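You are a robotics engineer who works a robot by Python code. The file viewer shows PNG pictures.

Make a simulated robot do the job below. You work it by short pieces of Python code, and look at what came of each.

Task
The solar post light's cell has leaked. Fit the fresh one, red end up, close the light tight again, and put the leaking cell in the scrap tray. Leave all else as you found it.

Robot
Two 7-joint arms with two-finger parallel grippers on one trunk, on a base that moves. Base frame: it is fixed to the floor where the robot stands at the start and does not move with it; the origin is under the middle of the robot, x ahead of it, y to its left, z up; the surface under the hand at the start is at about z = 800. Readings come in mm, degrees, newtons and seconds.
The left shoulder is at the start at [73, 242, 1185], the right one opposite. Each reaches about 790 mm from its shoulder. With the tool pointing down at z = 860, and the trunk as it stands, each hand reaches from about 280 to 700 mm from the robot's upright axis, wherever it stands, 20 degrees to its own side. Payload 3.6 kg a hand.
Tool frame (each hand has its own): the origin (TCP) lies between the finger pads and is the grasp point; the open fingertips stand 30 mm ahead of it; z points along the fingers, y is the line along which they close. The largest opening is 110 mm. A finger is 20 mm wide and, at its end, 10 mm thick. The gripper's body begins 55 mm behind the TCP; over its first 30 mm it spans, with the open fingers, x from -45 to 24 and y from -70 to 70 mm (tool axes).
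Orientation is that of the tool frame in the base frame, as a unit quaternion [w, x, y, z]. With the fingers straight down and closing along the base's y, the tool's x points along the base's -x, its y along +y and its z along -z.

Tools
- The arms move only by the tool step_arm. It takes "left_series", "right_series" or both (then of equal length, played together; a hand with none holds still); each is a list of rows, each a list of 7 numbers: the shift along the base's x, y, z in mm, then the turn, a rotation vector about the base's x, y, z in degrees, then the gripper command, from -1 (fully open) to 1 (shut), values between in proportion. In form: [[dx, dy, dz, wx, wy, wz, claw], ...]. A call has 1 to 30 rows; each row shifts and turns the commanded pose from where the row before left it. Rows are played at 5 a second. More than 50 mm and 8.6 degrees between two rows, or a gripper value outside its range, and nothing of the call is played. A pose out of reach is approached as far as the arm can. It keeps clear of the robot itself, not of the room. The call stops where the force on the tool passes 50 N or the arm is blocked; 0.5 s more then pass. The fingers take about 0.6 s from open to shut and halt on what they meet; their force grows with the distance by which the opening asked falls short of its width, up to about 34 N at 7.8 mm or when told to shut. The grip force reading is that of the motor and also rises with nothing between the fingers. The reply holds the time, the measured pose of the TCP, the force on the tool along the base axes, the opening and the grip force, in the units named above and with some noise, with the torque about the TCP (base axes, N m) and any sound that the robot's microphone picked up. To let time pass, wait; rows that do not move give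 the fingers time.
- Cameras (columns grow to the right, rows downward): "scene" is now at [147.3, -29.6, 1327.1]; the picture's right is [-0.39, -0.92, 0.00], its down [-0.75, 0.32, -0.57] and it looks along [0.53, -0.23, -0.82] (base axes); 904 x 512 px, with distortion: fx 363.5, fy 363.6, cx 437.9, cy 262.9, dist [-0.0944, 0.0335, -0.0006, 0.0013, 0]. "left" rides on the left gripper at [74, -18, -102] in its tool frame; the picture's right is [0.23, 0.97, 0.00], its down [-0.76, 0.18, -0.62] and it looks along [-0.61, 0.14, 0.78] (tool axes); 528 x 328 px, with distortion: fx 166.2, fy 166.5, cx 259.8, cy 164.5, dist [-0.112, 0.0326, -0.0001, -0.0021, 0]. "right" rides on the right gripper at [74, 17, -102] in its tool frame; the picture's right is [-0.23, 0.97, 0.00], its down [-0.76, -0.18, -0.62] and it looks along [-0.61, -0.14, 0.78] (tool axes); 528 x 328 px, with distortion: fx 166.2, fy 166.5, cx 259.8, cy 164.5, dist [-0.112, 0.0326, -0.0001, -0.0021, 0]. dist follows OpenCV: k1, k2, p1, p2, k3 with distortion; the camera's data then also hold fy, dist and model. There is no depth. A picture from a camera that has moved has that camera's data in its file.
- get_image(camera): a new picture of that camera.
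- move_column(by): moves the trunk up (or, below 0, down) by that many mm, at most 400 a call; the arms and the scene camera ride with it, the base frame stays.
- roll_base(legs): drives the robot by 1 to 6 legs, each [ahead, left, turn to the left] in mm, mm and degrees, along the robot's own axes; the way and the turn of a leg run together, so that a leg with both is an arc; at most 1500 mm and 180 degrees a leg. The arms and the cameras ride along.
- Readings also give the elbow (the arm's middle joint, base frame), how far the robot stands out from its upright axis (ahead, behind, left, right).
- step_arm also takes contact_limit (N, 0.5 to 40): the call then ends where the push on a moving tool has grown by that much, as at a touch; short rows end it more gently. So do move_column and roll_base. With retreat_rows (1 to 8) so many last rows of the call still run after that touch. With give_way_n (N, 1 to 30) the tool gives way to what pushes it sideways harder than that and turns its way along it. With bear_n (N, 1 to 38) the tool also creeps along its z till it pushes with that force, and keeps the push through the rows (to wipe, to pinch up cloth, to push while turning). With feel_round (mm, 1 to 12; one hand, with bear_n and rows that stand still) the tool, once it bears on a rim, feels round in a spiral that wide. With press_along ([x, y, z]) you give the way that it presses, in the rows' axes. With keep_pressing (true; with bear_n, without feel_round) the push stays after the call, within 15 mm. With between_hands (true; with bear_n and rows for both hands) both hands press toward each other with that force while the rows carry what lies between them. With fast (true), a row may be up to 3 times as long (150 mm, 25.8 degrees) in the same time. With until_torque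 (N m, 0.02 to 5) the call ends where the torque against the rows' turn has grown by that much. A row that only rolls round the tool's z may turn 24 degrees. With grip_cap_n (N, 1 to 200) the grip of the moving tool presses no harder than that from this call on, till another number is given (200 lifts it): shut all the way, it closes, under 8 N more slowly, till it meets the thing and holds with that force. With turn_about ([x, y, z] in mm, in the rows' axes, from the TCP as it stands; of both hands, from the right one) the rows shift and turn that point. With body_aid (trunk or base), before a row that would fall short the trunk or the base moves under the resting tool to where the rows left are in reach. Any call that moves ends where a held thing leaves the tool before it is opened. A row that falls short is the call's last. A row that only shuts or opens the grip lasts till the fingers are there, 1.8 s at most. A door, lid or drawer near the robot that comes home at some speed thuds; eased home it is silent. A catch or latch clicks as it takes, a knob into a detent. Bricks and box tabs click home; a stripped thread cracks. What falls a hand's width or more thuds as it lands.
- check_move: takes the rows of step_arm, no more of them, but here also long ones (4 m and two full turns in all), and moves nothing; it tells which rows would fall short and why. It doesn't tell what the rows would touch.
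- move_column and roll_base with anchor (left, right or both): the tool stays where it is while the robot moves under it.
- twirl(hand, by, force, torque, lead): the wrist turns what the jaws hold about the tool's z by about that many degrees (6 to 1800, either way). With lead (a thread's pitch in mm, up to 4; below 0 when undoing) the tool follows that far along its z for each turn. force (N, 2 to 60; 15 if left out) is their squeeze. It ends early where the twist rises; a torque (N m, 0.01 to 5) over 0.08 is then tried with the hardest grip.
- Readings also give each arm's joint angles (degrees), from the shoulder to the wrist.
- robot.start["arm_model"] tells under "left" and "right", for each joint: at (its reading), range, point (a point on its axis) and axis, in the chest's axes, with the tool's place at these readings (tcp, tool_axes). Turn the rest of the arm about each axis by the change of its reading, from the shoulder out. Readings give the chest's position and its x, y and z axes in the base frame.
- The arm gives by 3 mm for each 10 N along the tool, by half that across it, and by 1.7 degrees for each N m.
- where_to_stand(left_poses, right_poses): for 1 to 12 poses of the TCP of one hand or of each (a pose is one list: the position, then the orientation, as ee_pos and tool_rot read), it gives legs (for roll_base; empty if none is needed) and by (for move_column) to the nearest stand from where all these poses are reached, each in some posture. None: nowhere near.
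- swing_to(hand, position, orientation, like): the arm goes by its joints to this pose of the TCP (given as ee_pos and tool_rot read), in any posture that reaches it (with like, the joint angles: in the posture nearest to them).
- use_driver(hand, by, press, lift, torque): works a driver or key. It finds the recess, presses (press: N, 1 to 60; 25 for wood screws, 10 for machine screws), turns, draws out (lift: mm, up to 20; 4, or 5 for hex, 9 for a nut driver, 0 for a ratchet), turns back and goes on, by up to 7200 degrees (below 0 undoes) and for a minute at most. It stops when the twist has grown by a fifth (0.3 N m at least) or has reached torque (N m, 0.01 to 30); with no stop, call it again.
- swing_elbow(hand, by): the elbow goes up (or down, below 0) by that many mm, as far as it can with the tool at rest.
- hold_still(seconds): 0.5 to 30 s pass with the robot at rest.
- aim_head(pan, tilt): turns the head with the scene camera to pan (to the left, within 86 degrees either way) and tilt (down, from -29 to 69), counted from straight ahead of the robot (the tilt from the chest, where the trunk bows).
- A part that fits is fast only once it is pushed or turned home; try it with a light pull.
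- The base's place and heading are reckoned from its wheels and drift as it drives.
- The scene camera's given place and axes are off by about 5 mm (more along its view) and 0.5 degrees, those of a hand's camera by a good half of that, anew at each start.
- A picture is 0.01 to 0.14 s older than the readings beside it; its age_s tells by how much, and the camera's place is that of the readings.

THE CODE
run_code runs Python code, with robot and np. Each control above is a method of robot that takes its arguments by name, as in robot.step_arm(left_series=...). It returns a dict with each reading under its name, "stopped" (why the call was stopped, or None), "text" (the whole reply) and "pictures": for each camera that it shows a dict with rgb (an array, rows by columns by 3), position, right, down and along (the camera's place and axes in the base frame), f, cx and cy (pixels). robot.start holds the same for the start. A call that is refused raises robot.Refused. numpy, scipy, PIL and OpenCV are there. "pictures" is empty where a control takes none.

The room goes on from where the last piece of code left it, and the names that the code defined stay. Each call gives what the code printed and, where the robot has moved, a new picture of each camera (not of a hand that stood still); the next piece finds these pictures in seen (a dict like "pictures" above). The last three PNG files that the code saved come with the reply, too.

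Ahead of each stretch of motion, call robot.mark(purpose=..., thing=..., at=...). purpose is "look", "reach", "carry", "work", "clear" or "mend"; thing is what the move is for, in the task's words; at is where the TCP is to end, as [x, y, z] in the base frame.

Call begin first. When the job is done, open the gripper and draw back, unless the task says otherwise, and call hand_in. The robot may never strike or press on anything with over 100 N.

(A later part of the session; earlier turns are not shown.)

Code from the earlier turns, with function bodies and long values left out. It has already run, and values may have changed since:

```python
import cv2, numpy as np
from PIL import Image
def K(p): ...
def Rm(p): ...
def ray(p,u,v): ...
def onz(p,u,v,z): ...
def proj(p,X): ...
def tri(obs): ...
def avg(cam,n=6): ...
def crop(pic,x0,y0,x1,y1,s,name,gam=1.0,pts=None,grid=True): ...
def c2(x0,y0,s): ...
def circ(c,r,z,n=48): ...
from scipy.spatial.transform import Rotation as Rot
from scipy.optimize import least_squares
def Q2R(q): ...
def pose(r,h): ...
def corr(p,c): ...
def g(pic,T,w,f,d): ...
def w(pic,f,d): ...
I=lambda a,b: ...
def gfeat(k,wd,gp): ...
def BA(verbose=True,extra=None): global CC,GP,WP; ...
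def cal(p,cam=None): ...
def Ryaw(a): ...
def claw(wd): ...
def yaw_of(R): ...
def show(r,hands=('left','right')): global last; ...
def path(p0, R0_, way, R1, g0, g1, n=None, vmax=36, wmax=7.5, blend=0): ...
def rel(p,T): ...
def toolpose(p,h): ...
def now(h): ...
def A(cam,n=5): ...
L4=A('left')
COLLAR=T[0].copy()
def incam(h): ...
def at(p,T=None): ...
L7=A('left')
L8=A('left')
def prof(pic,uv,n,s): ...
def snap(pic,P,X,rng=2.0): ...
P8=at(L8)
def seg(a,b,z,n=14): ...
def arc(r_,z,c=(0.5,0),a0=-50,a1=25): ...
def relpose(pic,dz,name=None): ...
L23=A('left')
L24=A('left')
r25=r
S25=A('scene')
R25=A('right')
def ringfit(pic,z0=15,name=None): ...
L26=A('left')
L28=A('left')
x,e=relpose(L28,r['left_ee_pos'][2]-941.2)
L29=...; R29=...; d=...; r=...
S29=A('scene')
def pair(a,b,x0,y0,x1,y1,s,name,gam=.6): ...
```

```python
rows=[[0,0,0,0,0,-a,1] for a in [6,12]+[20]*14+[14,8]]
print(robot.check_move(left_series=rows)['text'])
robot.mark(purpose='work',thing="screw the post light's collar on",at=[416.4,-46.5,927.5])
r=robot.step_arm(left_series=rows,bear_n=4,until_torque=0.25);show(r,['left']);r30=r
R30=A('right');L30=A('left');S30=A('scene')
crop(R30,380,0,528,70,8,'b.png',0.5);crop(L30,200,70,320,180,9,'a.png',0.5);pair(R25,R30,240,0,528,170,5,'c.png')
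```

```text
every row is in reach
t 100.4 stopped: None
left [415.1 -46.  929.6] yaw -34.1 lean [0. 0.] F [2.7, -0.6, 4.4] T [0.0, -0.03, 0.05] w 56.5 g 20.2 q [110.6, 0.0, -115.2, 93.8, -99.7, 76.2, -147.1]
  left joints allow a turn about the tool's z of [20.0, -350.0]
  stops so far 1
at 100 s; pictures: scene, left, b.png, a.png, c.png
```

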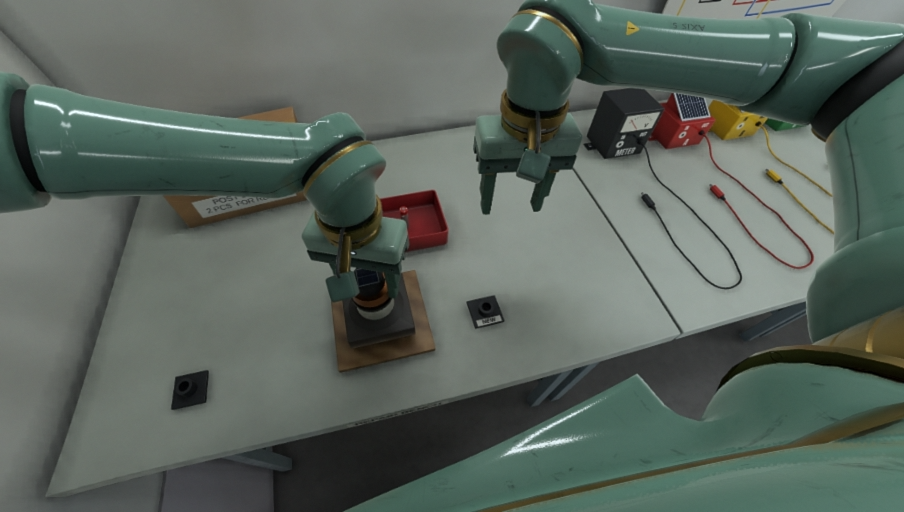

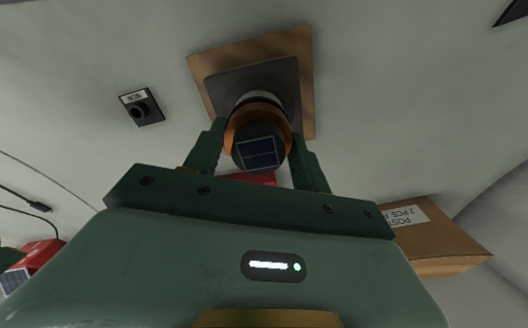

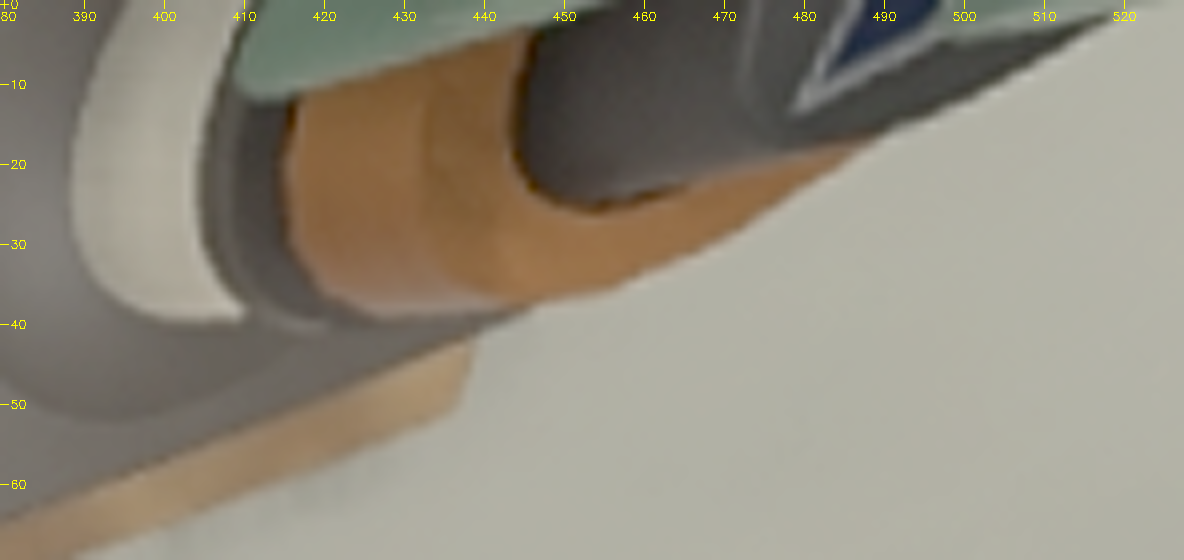

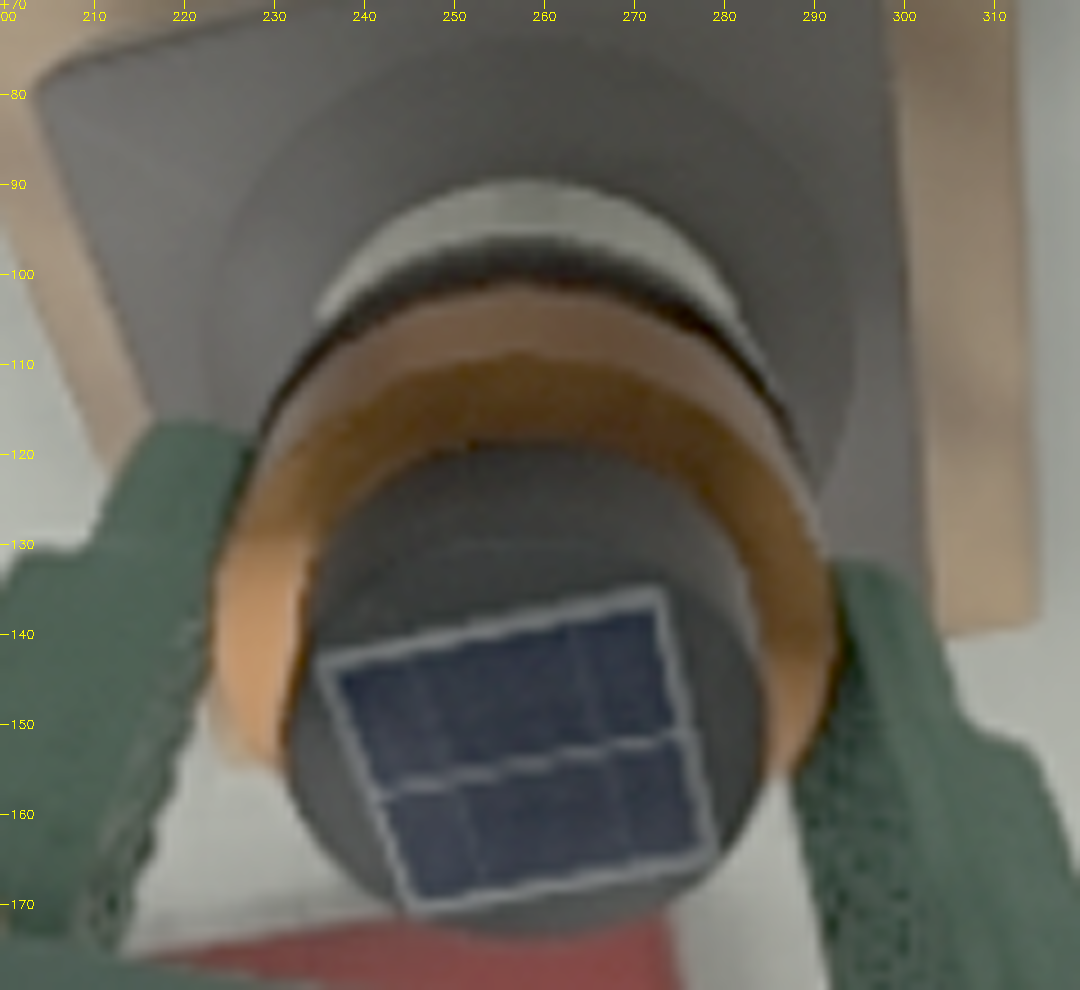

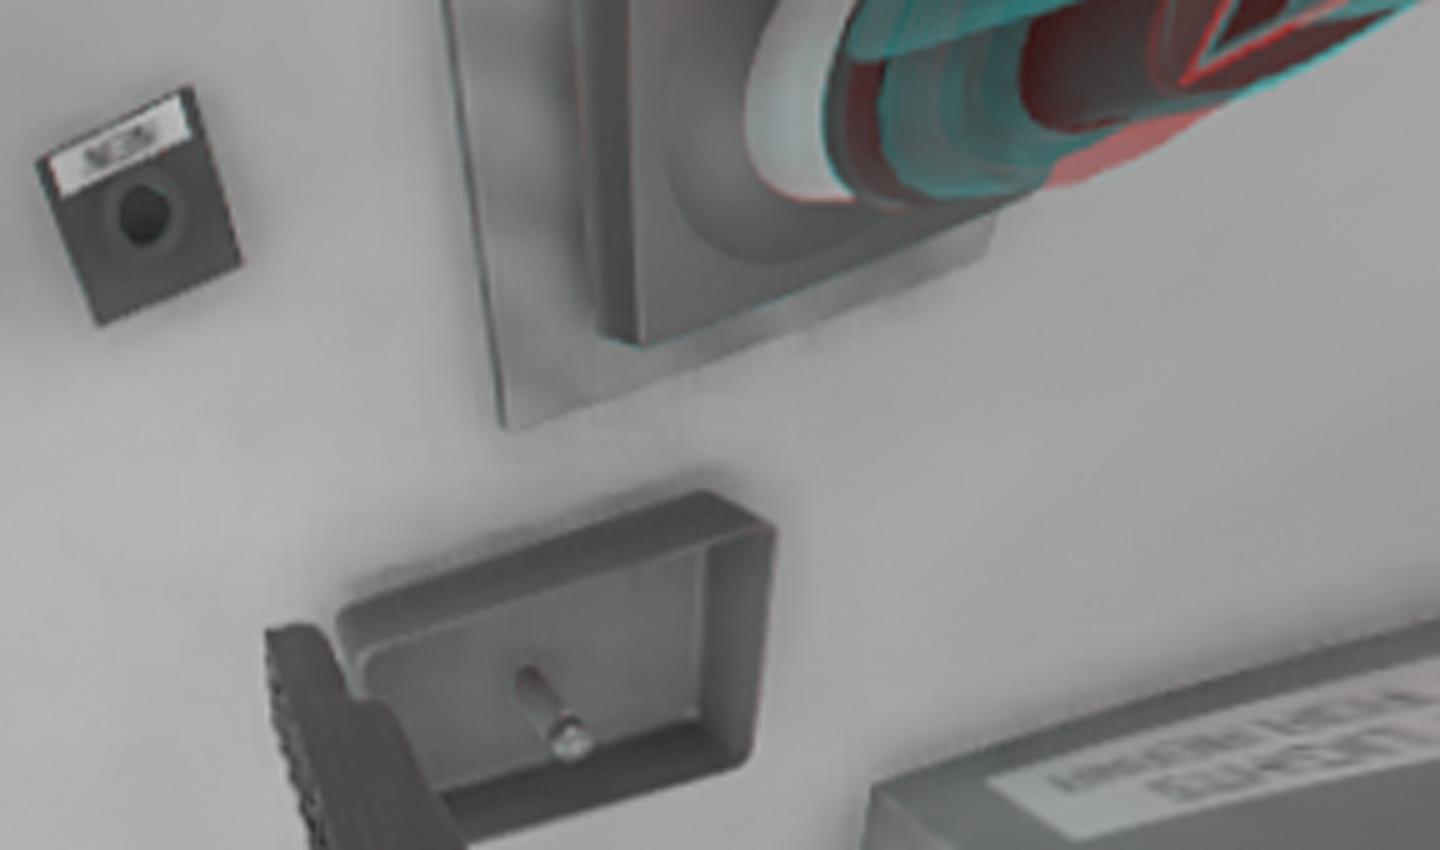

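```python
go=claw(68)
back=[[0.9,-0.2,1.3,0,0,0,go],[0,0,0,0,0,0,go]]+[[0,0,0,0,0,a,go] for a in [10,18]+[23]*12+[16]]
print(robot.check_move(left_series=back)['text'])
robot.mark(purpose='work',thing="screw the post light's collar on",at=[416.4,-46.5,927.5])
r=robot.step_arm(left_series=back);show(r,['left'])
L31=A('left');R31=A('right');print(relpose(L31,r['left_ee_pos'][2]-941.2))
crop(R31,380,0,528,70,8,'b.png',0.5);crop(L31,200,70,320,180,9,'a.png',0.5,proj(at(L31),np.vstack([circ([0,0],29.1,16),circ([0,0],29.1,33)])))
```

```text
every row is in reach
t 104.3 stopped: None
left [416.7 -46.9 929.2] yaw -73.7 lean [-0.3  -0.21] F [-0.2, -0.2, -0.2] T [0.02, 0.03, 0.0] w 67.6 g 0.1 q [88.0, 5.1, -90.5, 93.3, -134.8, 108.2, 160.0]
  left joints allow a turn about the tool's z of [340.0, -30.0]
  stops so far 1
(array([  0.3 ,  -1.63, -11.91,  -1.14,   0.22,   0.33]), np.float64(0.17902175409023113))
at 104 s; pictures: scene, left, b.png, a.png
```

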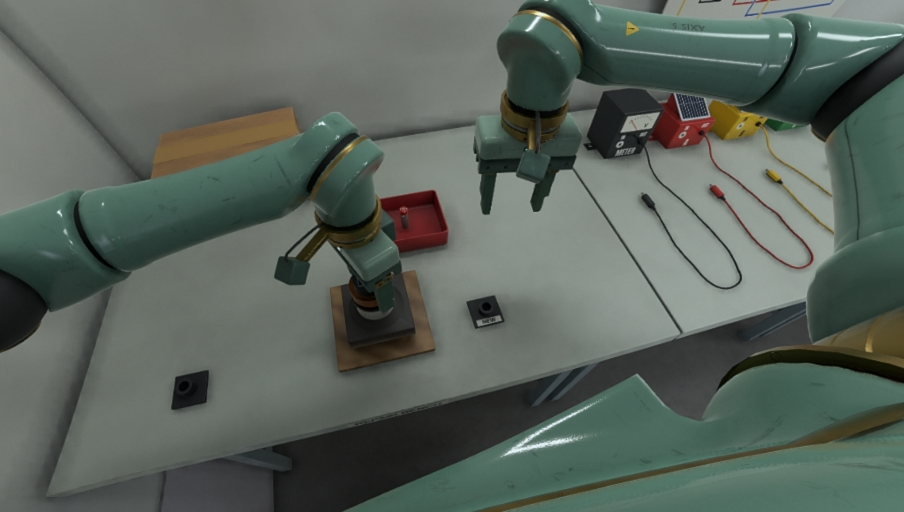

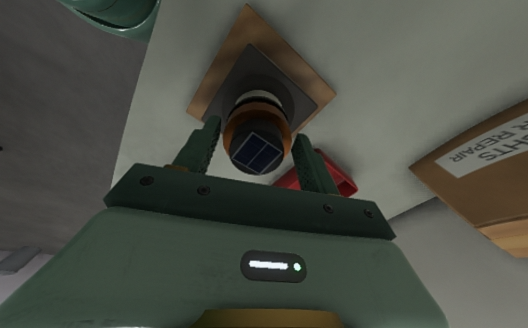

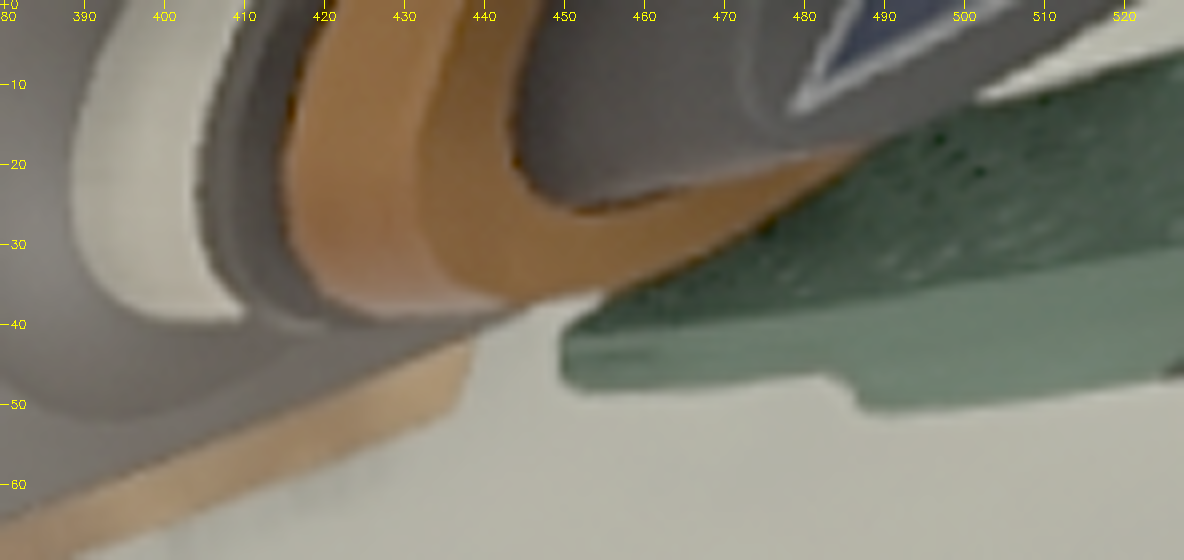

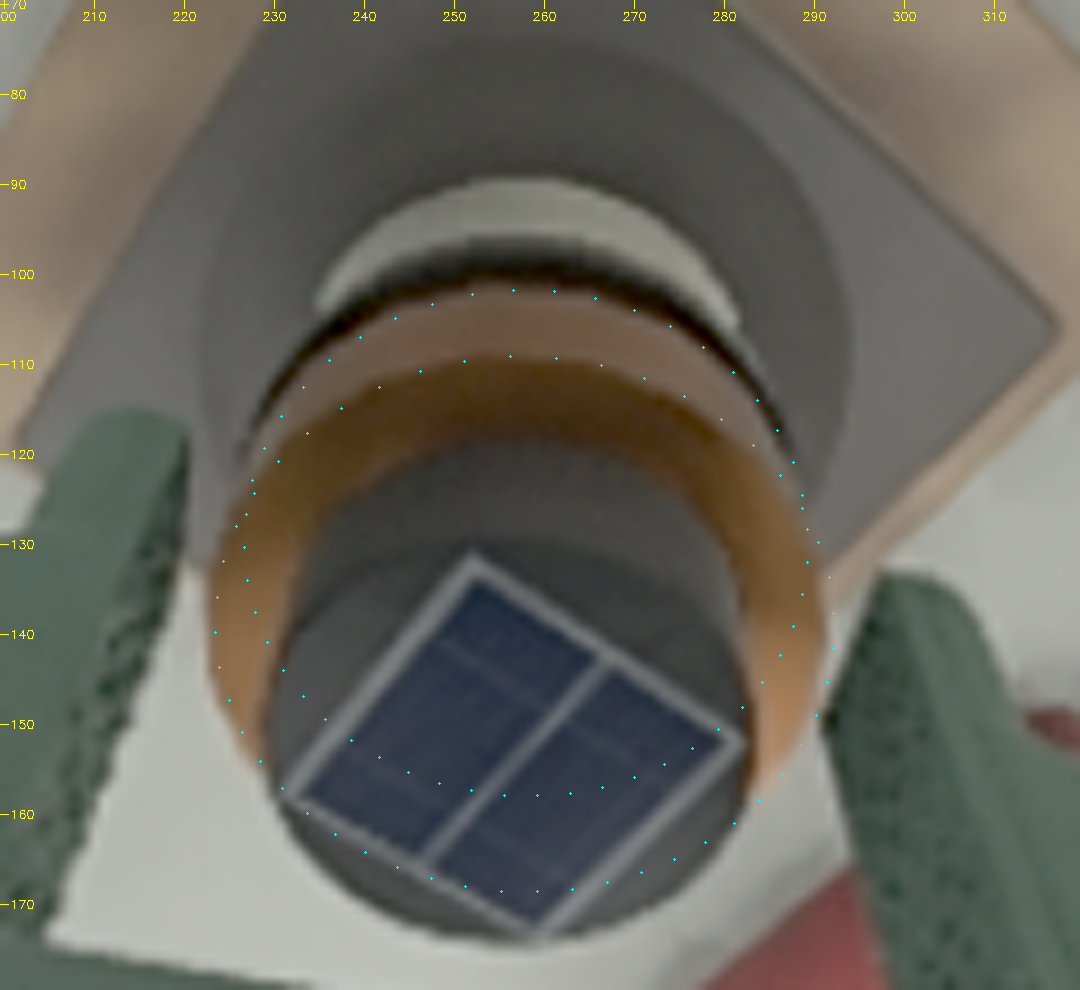

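```python
def ridge(pic,P,X,rng):
    uv=proj(P,X);t=np.gradient(uv,axis=0);t/=np.linalg.norm(t,axis=1)[:,None];n=np.c_[-t[:,1],t[:,0]]
    s=np.arange(-rng,rng+.01,.05);gq=prof(pic,uv,n,s)[...,:2].mean(2)
    return uv+n*s[gq.argmax(1)][:,None],n
f=c2(200,70,9)
PCs=np.array([onz(P8,*f(*a),8.0) for a in [(493,497),(736,669),(552,858),(319,722)]]);print(PCs,np.linalg.norm(PCs-np.roll(PCs,1,0),axis=1))
PM=[np.linspace(PCs[i],PCs[(i+1)%4],16)[2:-2] for i in range(4)]
PM=[np.array([onz(P8,u,v,8.) for u,v in ridge(L8,P8,X,1.5)[0]]) for X in PM]
def panelpose(pic,dz):
    P=at(pic);x=np.array([0,0,dz,0,0,0.])
    tf=lambda X,x:Rot.from_rotvec(np.radians(x[3:])).apply(X-[0,0,8])+[0,0,8]+x[:3]
    for rng in (3,1.5,1.2):
        E=[ridge(pic,P,tf(X,x),rng) for X in PM]
        res=lambda x:np.concatenate([np.sum((proj(P,tf(X,x))-uv)*n,1)/.15 for X,(uv,n) in zip(PM,E)]+[x[3:]/3,[(x[2]-dz)/3.]])
        sol=least_squares(res,x,loss='soft_l1');x=sol.x
    return x
for nm,p,dz in [('L4',L4,-2.8),('L7',L7,-.8),('L8',L8,0),('L23',L23,.4),('L24',L24,.2),('L28',L28,1.8),('L29',L29,-8.1),('L31',L31,-11.9)]:
    a=relpose(p,dz)[0];b=panelpose(p,dz)
    exp=Rot.from_rotvec(np.radians(a[3:])).apply([0,0,-22.])+[0,0,22]+a[:3]
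    print(nm,'light',a,'panel',b,'diff',b[:3]-exp,b[3:]-a[3:])
PR=at(R25,pose(r25,'right'));X=onz(PR,475.7,16.3,933.5);print(X,[proj(PR,X+e)[0]-proj(PR,X)[0] for e in np.eye(3)])
S31=A('scene');pair(S25,S31,320,230,520,380,6,'b.png');pair(R25,R31,320,0,528,100,7,'a.png')
```

```text
[[ 19.12  -6.86   8.  ]
 [  7.77  17.56   8.  ]
 [-16.95   6.54   8.  ]
 [ -6.15 -17.79   8.  ]] [27.54 26.93 27.07 26.62]
L4 light [ 0.05 -0.07 -2.82 -0.35 -0.18 -0.13] panel [-0.16 -0.37 -2.53  0.03 -0.26  0.1 ] diff [-0.28 -0.17  0.3 ] [ 0.38 -0.07  0.23]
L7 light [-0.66  1.85 -0.86 -0.01  0.04 -0.1 ] panel [-1.04  1.93 -0.4   0.58 -0.18  0.04] diff [-0.36  0.08  0.46] [ 0.58 -0.22  0.14]
L8 light [ 0.01 -0.01 -0.06  0.   -0.   -0.01] panel [ 0.    0.   -0.01  0.03  0.03 -0.  ] diff [-0.01  0.01  0.06] [0.02 0.04 0.01]
L23 light [ 0.26 -0.64  0.44 -0.56  0.42 -0.13] panel [ 0.12 -0.03 -0.24  0.17  0.31 -0.04] diff [ 0.02  0.82 -0.68] [ 0.73 -0.12  0.09]
L24 light [-0.07 -0.44 -0.29 -0.71  0.33 -0.11] panel [-0.19  0.29 -0.88  0.12  0.46 -0.02] diff [ 0.    1.   -0.59] [0.84 0.14 0.09]
L28 light [-0.3  -0.53  1.89 -0.63  0.37 -0.16] panel [-0.59  0.14  1.8   0.46 -0.22 -0.02] diff [-0.14  0.91 -0.09] [ 1.09 -0.59  0.13]
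L29 light [-0.01 -0.6  -8.04 -0.78  0.2  -0.06] panel [ 0.45 -0.27 -8.42  0.47 -0.19 -0.46] diff [ 0.54  0.63 -0.38] [ 1.25 -0.39 -0.4 ]
L31 light [  0.3   -1.63 -11.92  -1.14   0.22   0.34] panel [  0.94  -1.44 -12.68  -0.08   0.24  -0.12] diff [ 0.72  0.63 -0.77] [ 1.06  0.02 -0.46]
[429.18 -62.35 933.5 ] [array([-0.65,  1.72]), array([ 2.32, -1.37]), array([ 1.79, -0.43])]
at 104 s; pictures: b.png, a.png
```

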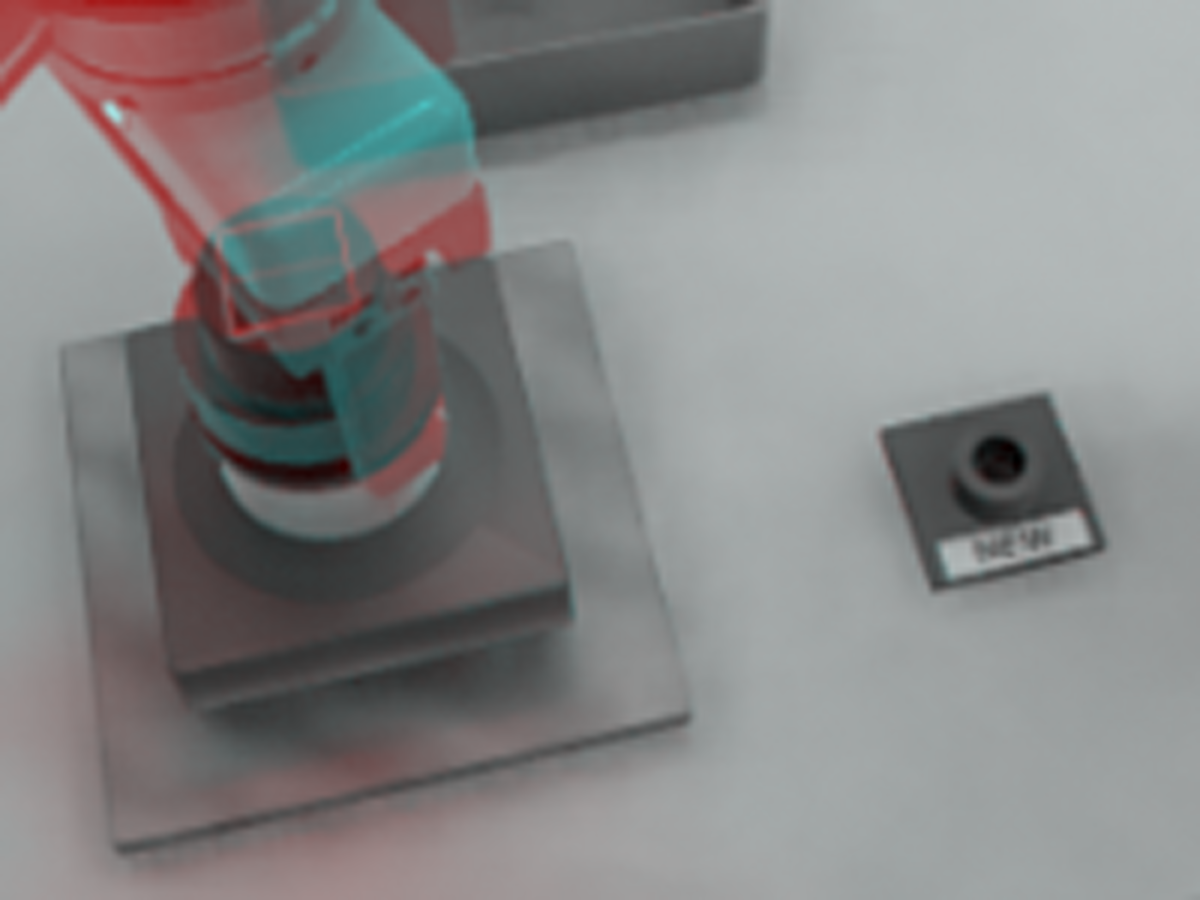

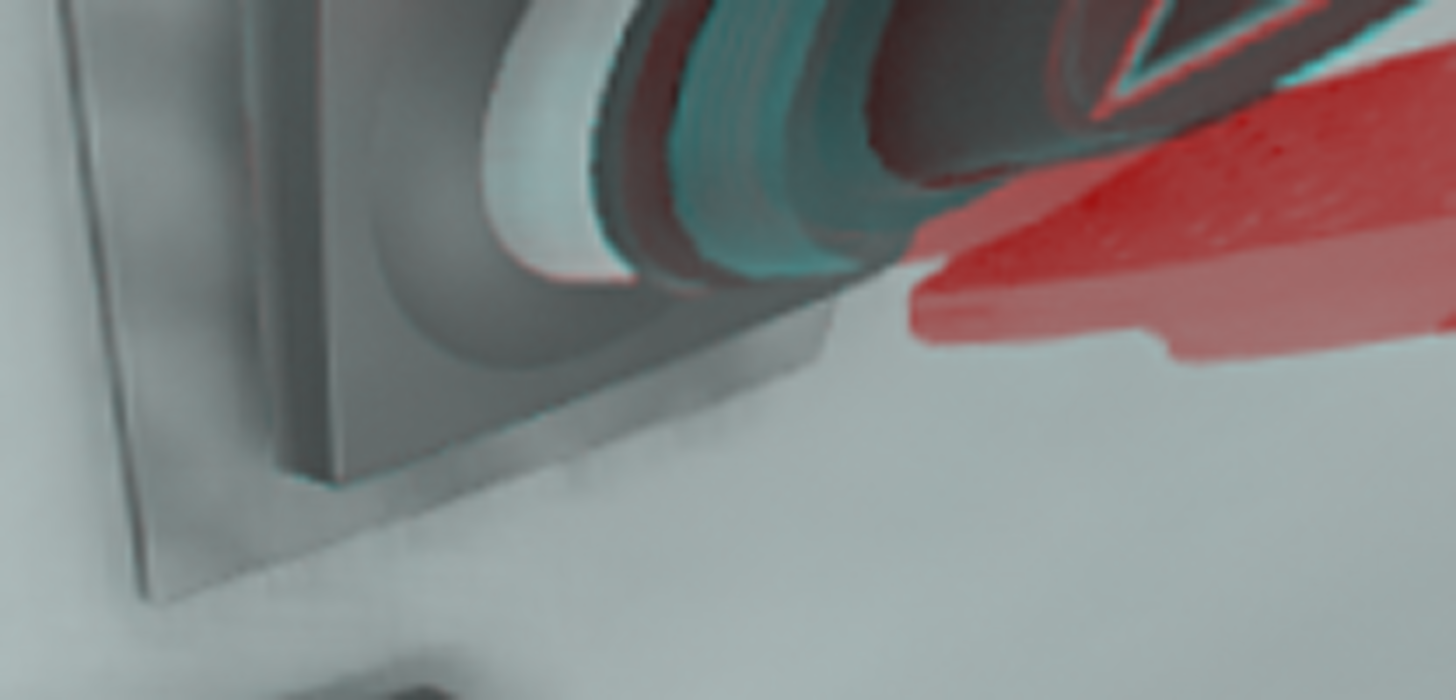

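```python
r=robot.step_arm(left_series=[[-0.6,0,0.4,0,0,0,1],[0,0,0,0,0,0,1]],grip_cap_n=200);show(r,['left'])
rows=[[0,0,0,0,0,-a,1] for a in [6,12]+[20]*9+[14,12]+[8]*12]
print(sum(x[5] for x in rows))
r=robot.step_arm(left_series=rows,bear_n=4,until_torque=0.25);show(r,['left']);r32=r
R32=A('right');L32=A('left');S32=A('scene')
crop(R32,380,0,528,70,8,'b.png',0.5);crop(L32,200,70,320,180,9,'a.png',0.5);pair(R25,R32,240,0,528,170,5,'c.png')
```

```text
t 105.2 stopped: None
left [417.2 -45.7 930.9] yaw -74.1 lean [-0.3  -0.21] F [1.5, -1.5, 0.0] T [-0.02, -0.03, 0.0] w 56.8 g 34.3 q [88.1, 5.2, -90.5, 93.6, -134.7, 108.2, 159.9]
  left joints allow a turn about the tool's z of [340.0, -30.0]
  stops so far 1
-320
t 110.7 stopped: None
left [416.1 -46.6 926.2] yaw -34.3 lean [-0.1  -0.33] F [0.7, -1.6, 3.4] T [-0.03, 0.04, 0.06] w 56.8 g 33.6 q [110.9, -0.3, -116.3, 93.8, -98.6, 74.4, -146.8]
  left joints allow a turn about the tool's z of [20.0, -350.0]
  stops so far 1
at 111 s; pictures: scene, left, b.png, a.png, c.png
```

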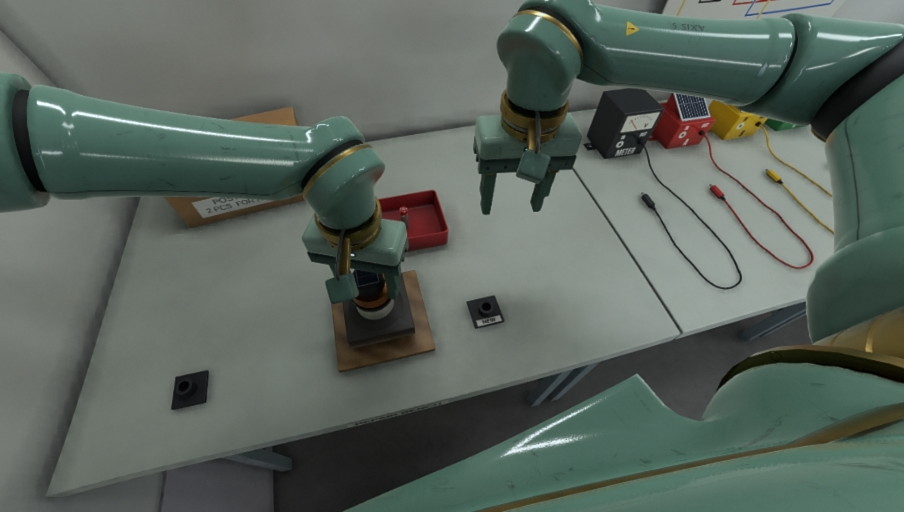

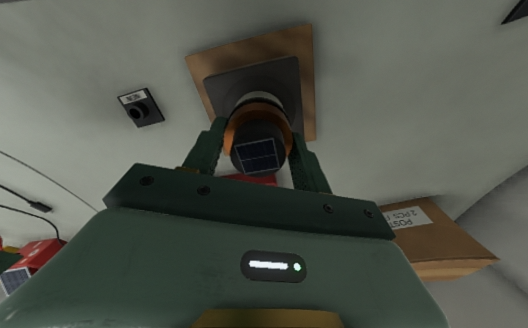

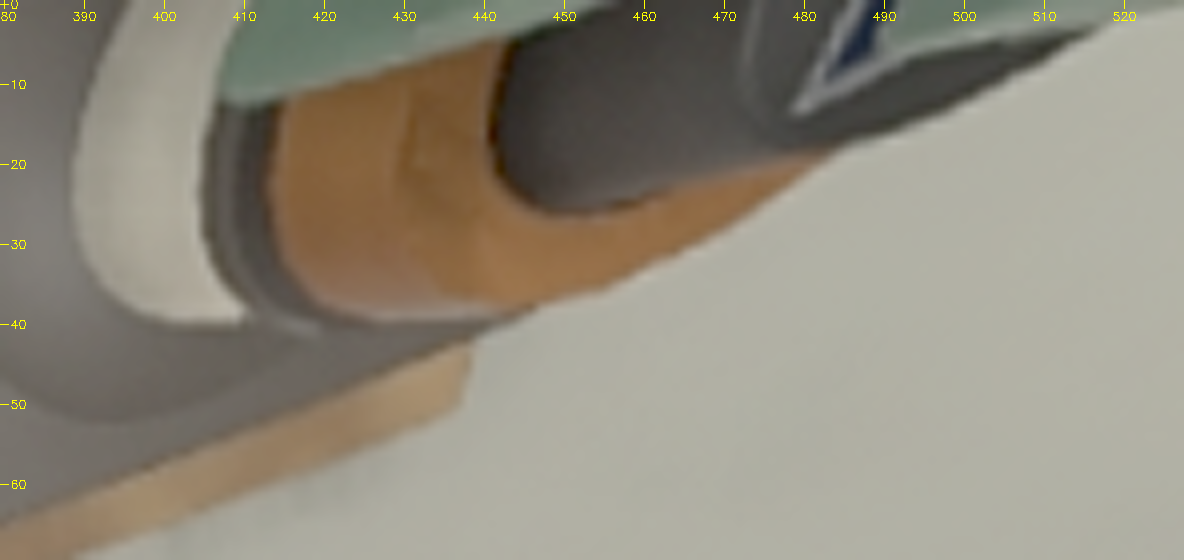

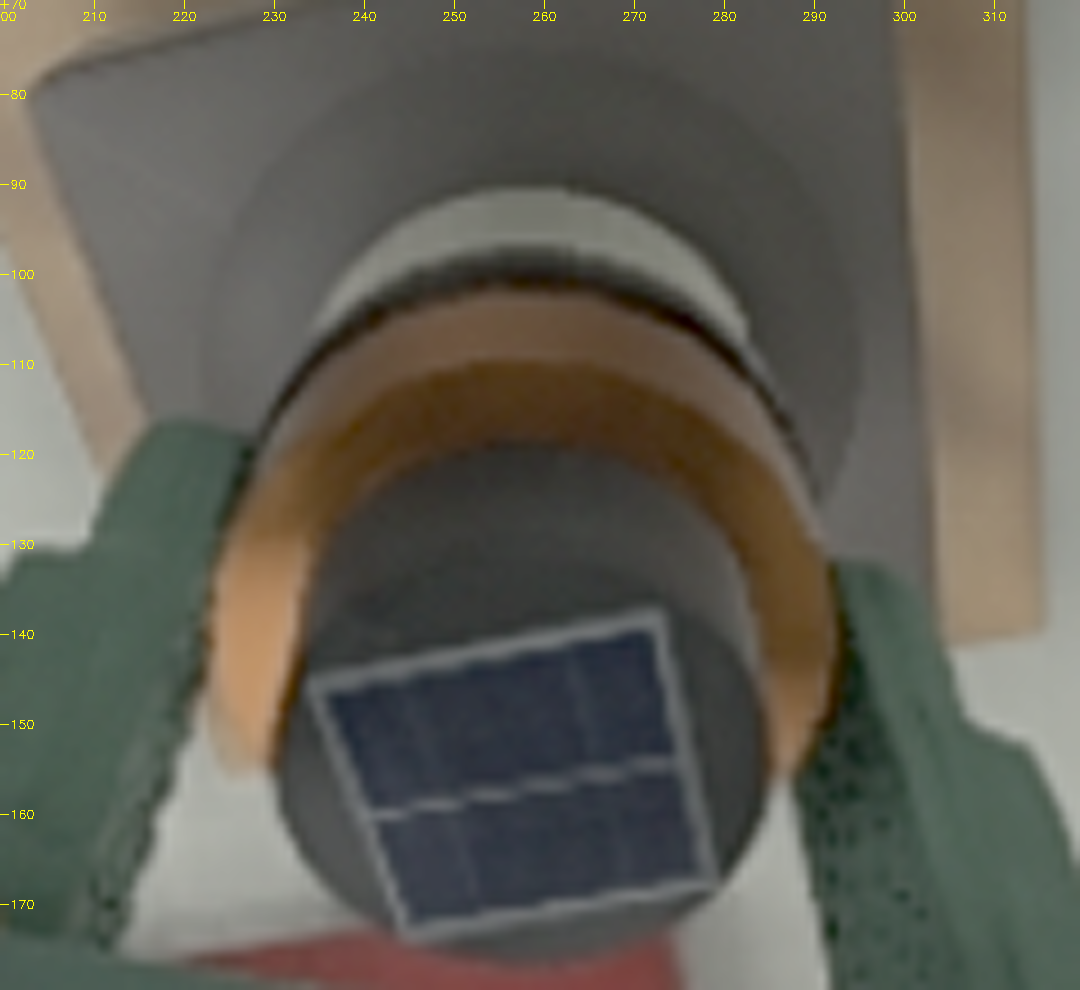

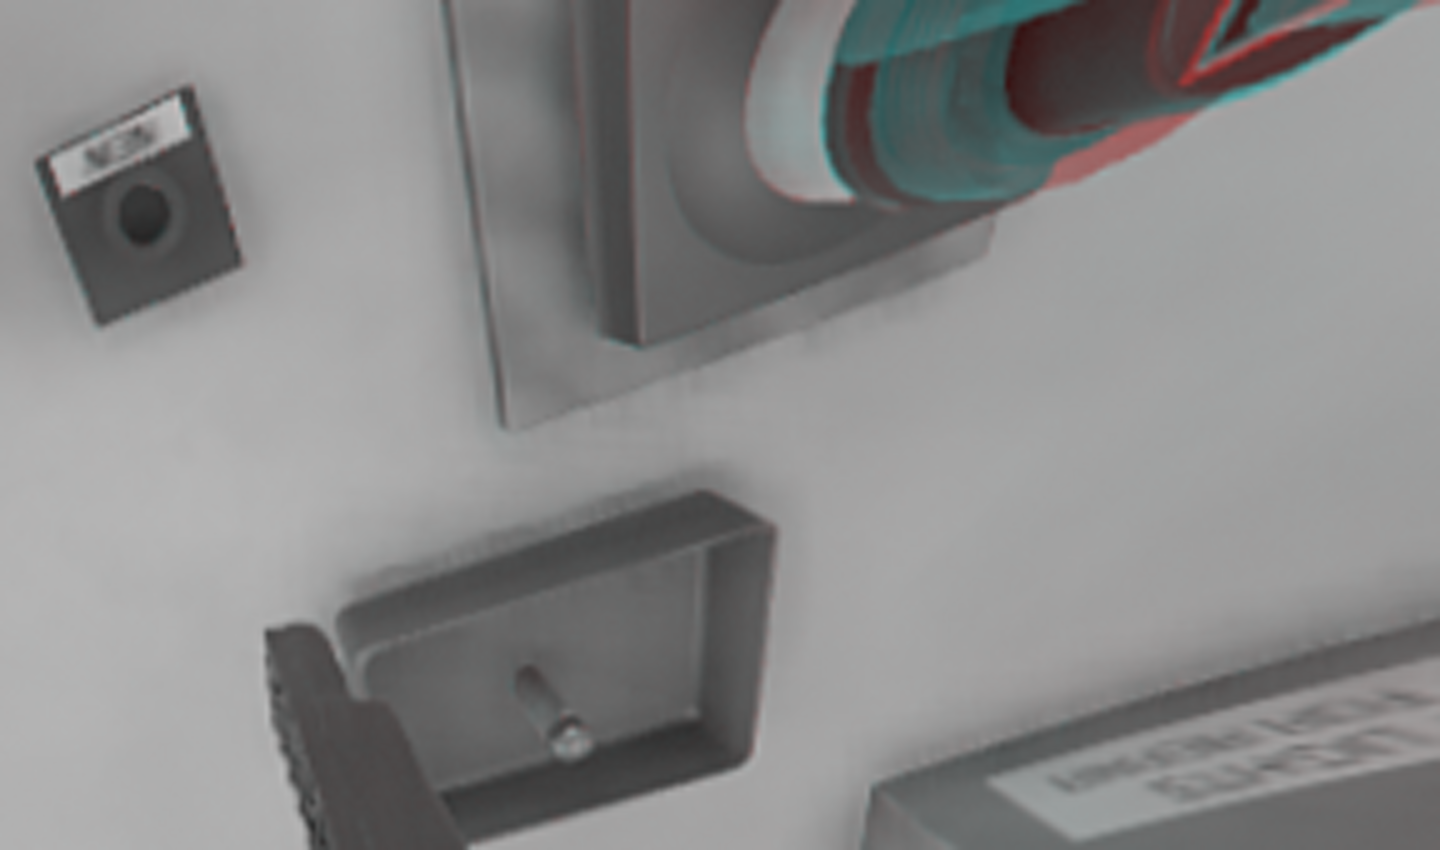

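```python
back=[[0.2,-0.3,1.5,0,0,0,go],[0,0,0,0,0,0,go]]+[[0,0,0,0,0,a,go] for a in [12,22,23,23,23,23,22,12]]+[[0,0,0,0,0,0,1]]
r=robot.step_arm(left_series=back);show(r,['left']);r33=r
rows=[[0,0,0,0,0,-a,1] for a in [4,8,8,8]+[5]*26]
r=robot.step_arm(left_series=rows,bear_n=4,until_torque=0.4);show(r,['left']);r34=r
R34=A('right');L34=A('left');S34=A('scene')
crop(R34,380,0,528,70,8,'b.png',0.5);crop(L34,200,70,320,185,9,'a.png',0.5);pair(R25,R34,240,0,528,170,5,'c.png')
```

```text
t 113.9 stopped: None
left [416.6 -46.2 927.5] yaw 126.1 lean [ 0.1  -0.05] F [1.3, -0.6, -0.4] T [-0.02, 0.06, -0.02] w 57.2 g 34.4 q [104.5, 2.4, -109.1, 93.9, -109.4, 84.1, 11.5]
  left joints allow a turn about the tool's z of [180.0, -190.0]
  stops so far 1
t 118.6 stopped: stopped in row 19 (left hand): the torque grew by the amount asked; the commanded pose is now the measured one
left [416.9 -45.7 926. ] yaw 29.3 lean [-0.16 -0.28] F [-0.2, -0.6, 1.9] T [-0.08, 0.16, -0.05] w 56.3 g 31.7 q [109.1, 0.4, -114.6, 93.4, -101.2, 76.7, -83.9]
  left joints allow a turn about the tool's z of [90.0, -280.0]
  stops so far 1
  stopped in row 19 (left hand) the torque grew by the amount asked; the commanded pose is now the measured one
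at 119 s; pictures: scene, left, b.png, a.png, c.png
```

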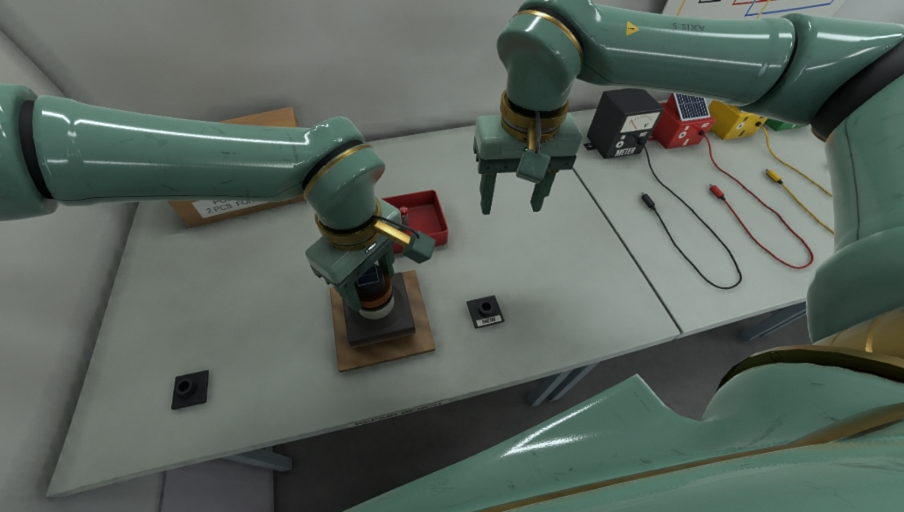

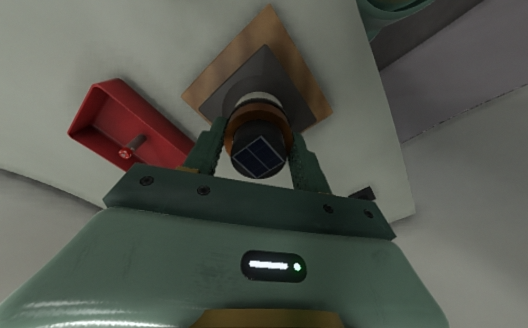

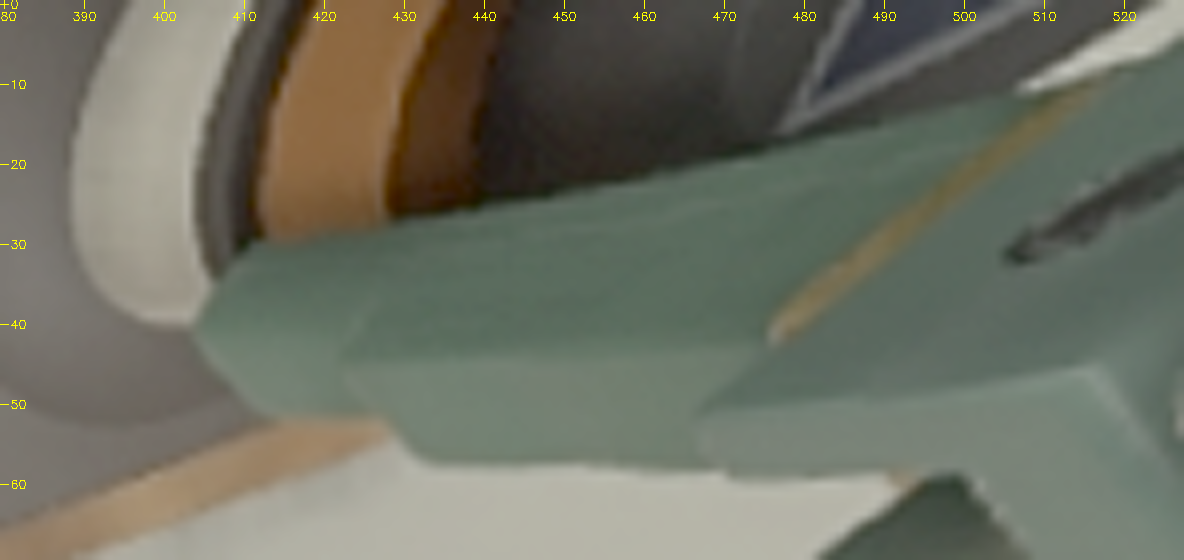

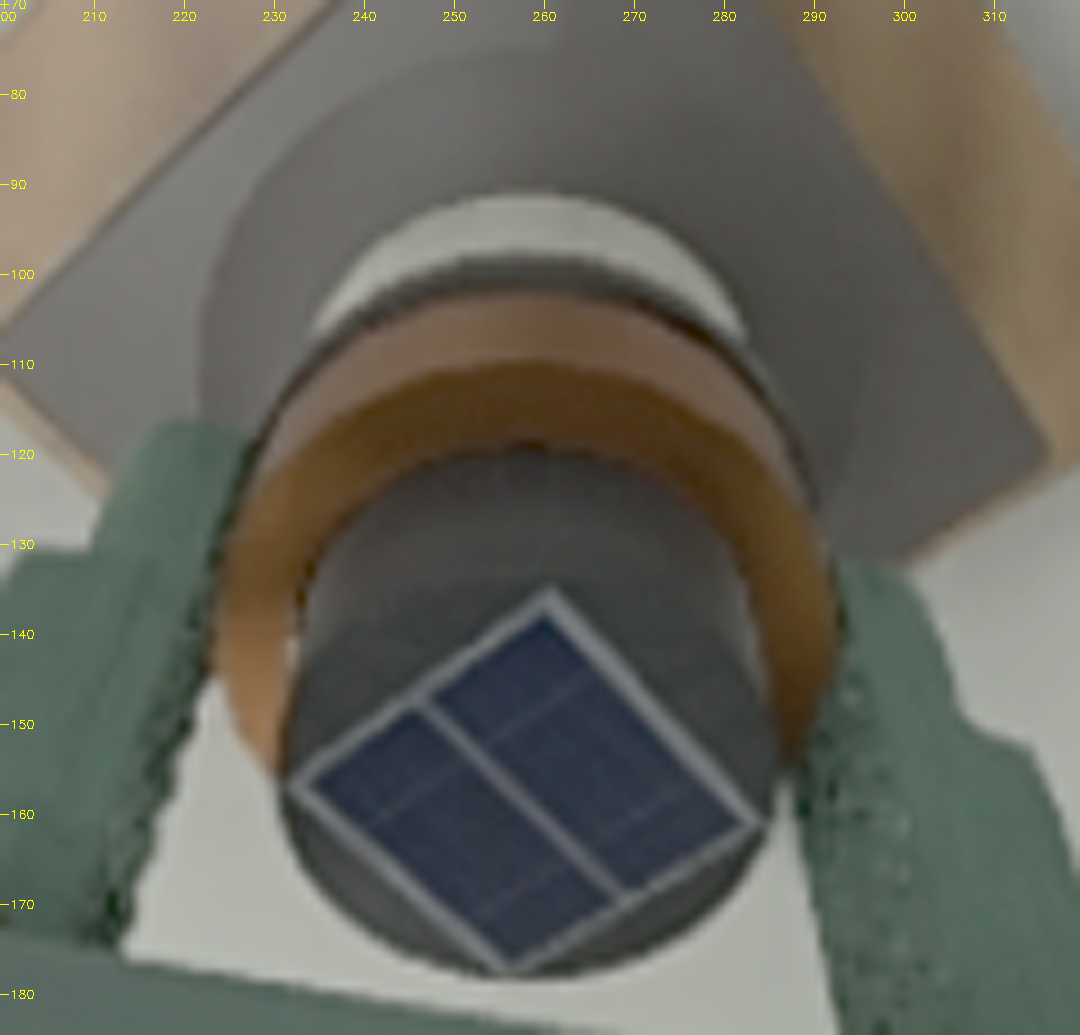

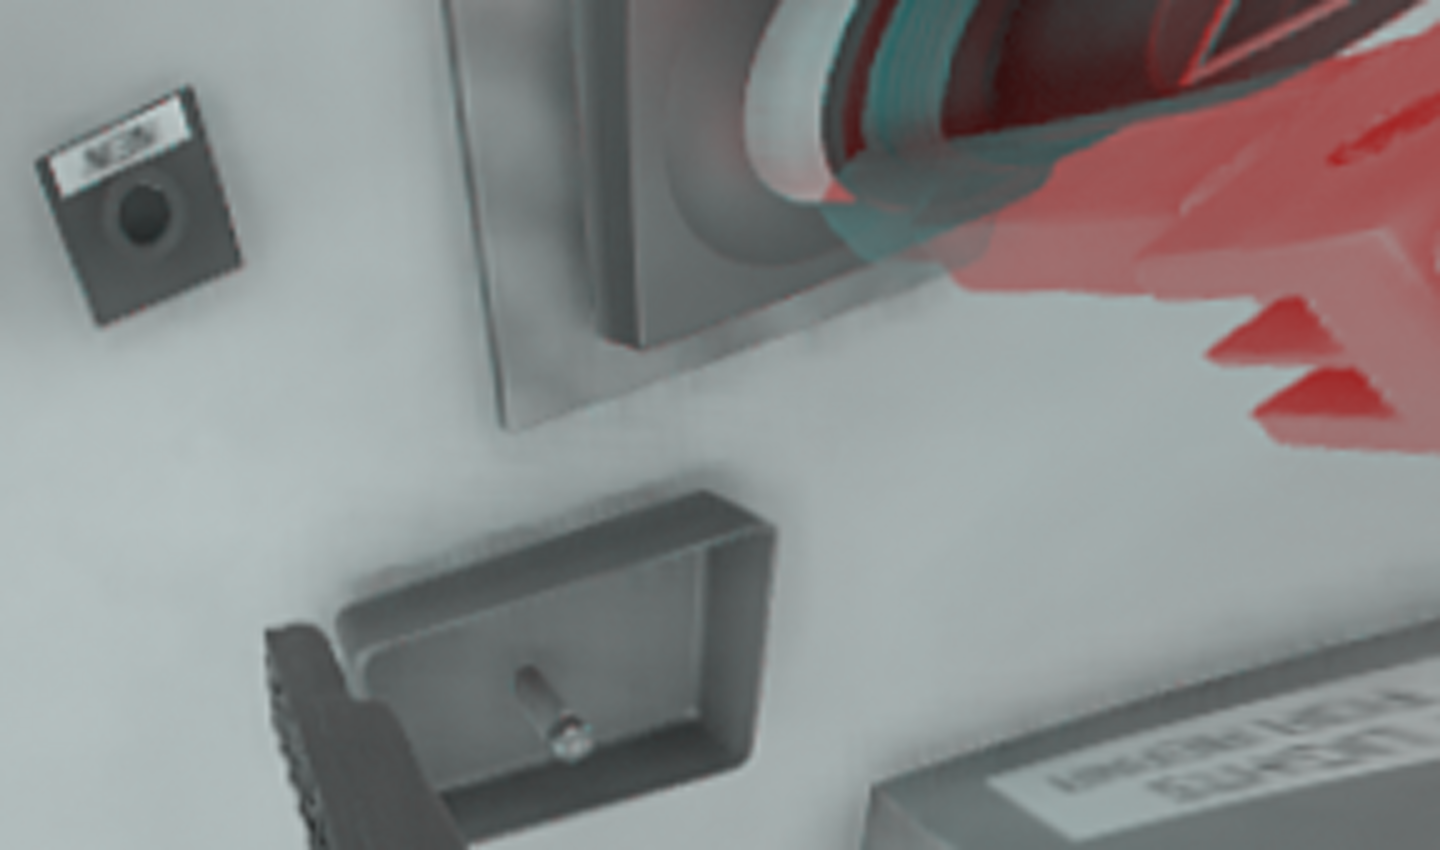

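```python
robot.mark(purpose='work',thing="tighten the post light's collar",at=[416.6,-46,926.3])
r=robot.step_arm(left_series=[[0,0,0,0,0,-0.7,1]]*14,until_torque=0.85);show(r,['left']);r35=r;print(r['text'])
R35=A('right');L35=A('left');S35=A('scene')
pair(L34,L35,200,70,320,185,9,'a.png');pair(R25,R35,240,0,528,170,5,'c.png')
```

```text
t 122.9 stopped: stopped in row 12 (left hand): the torque grew by the amount asked; the commanded pose is now the measured one
left [417.2 -45.4 926.1] yaw 23.4 lean [-0.54 -0.23] F [0.9, -0.7, -0.1] T [-0.05, -0.07, -0.04] w 56.3 g 31.3 q [109.3, 0.4, -114.8, 93.4, -100.6, 76.5, -90.1]
  left joints allow a turn about the tool's z of [80.0, -290.0]
  stops so far 1
  stopped in row 12 (left hand) the torque grew by the amount asked; the commanded pose is now the measured one
time_s: 122.9
left_ee_pos: [417.2, -45.4, 926.1]
left_tool_rot: [-0.005, -0.203, 0.979, -0.001]
left_ft_force: [0.9, -0.7, -0.1]
left_wrist_torque: [-0.05, -0.07, -0.04]
left_width: 56.3
left_grasp_force: 31.3
left_joint angles: [109.3, 0.4, -114.8, 93.4, -100.6, 76.5, -90.1]
left_elbow: [382.7, 216.6, 1233.7]
right_ee_pos: [420.1, -258.5, 1001.5]
right_tool_rot: [-0.001, 0.158, 0.987, 0.0]
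right_ft_force: [0.3, -0.3, 0.5]
right_wrist_torque: [-0.01, 0.01, 0.0]
right_width: 59.4
right_grasp_force: 0.1
right_joint angles: [97.2, 59.7, -87.4, 120.9, -126.2, 111.9, -137.2]
right_elbow: [254.9, -498.7, 1182.6]
left joints allow a turn about the tool's z of: [80.0, -290.0]
trunk travel left (down, up): [-302.0, 462.0]
robot x, y, heading: [-0.2, -1.3, -0.0]
stands out: [475.0, 270.0, 305.0, 561.0]
chest position: [53.5, 0.2, 1187.3]
chest axes: [[0.9892, -0.0001, -0.1468], [0.0001, 1.0, 0.0003], [0.1468, -0.0003, 0.9892]]
head pan, tilt: [-23.3, 55.0]
stops so far: 1
stopped in row 12 (left hand): the torque grew by the amount asked; the commanded pose is now the measured one
at 123 s; pictures: scene, left, a.png, c.png
```

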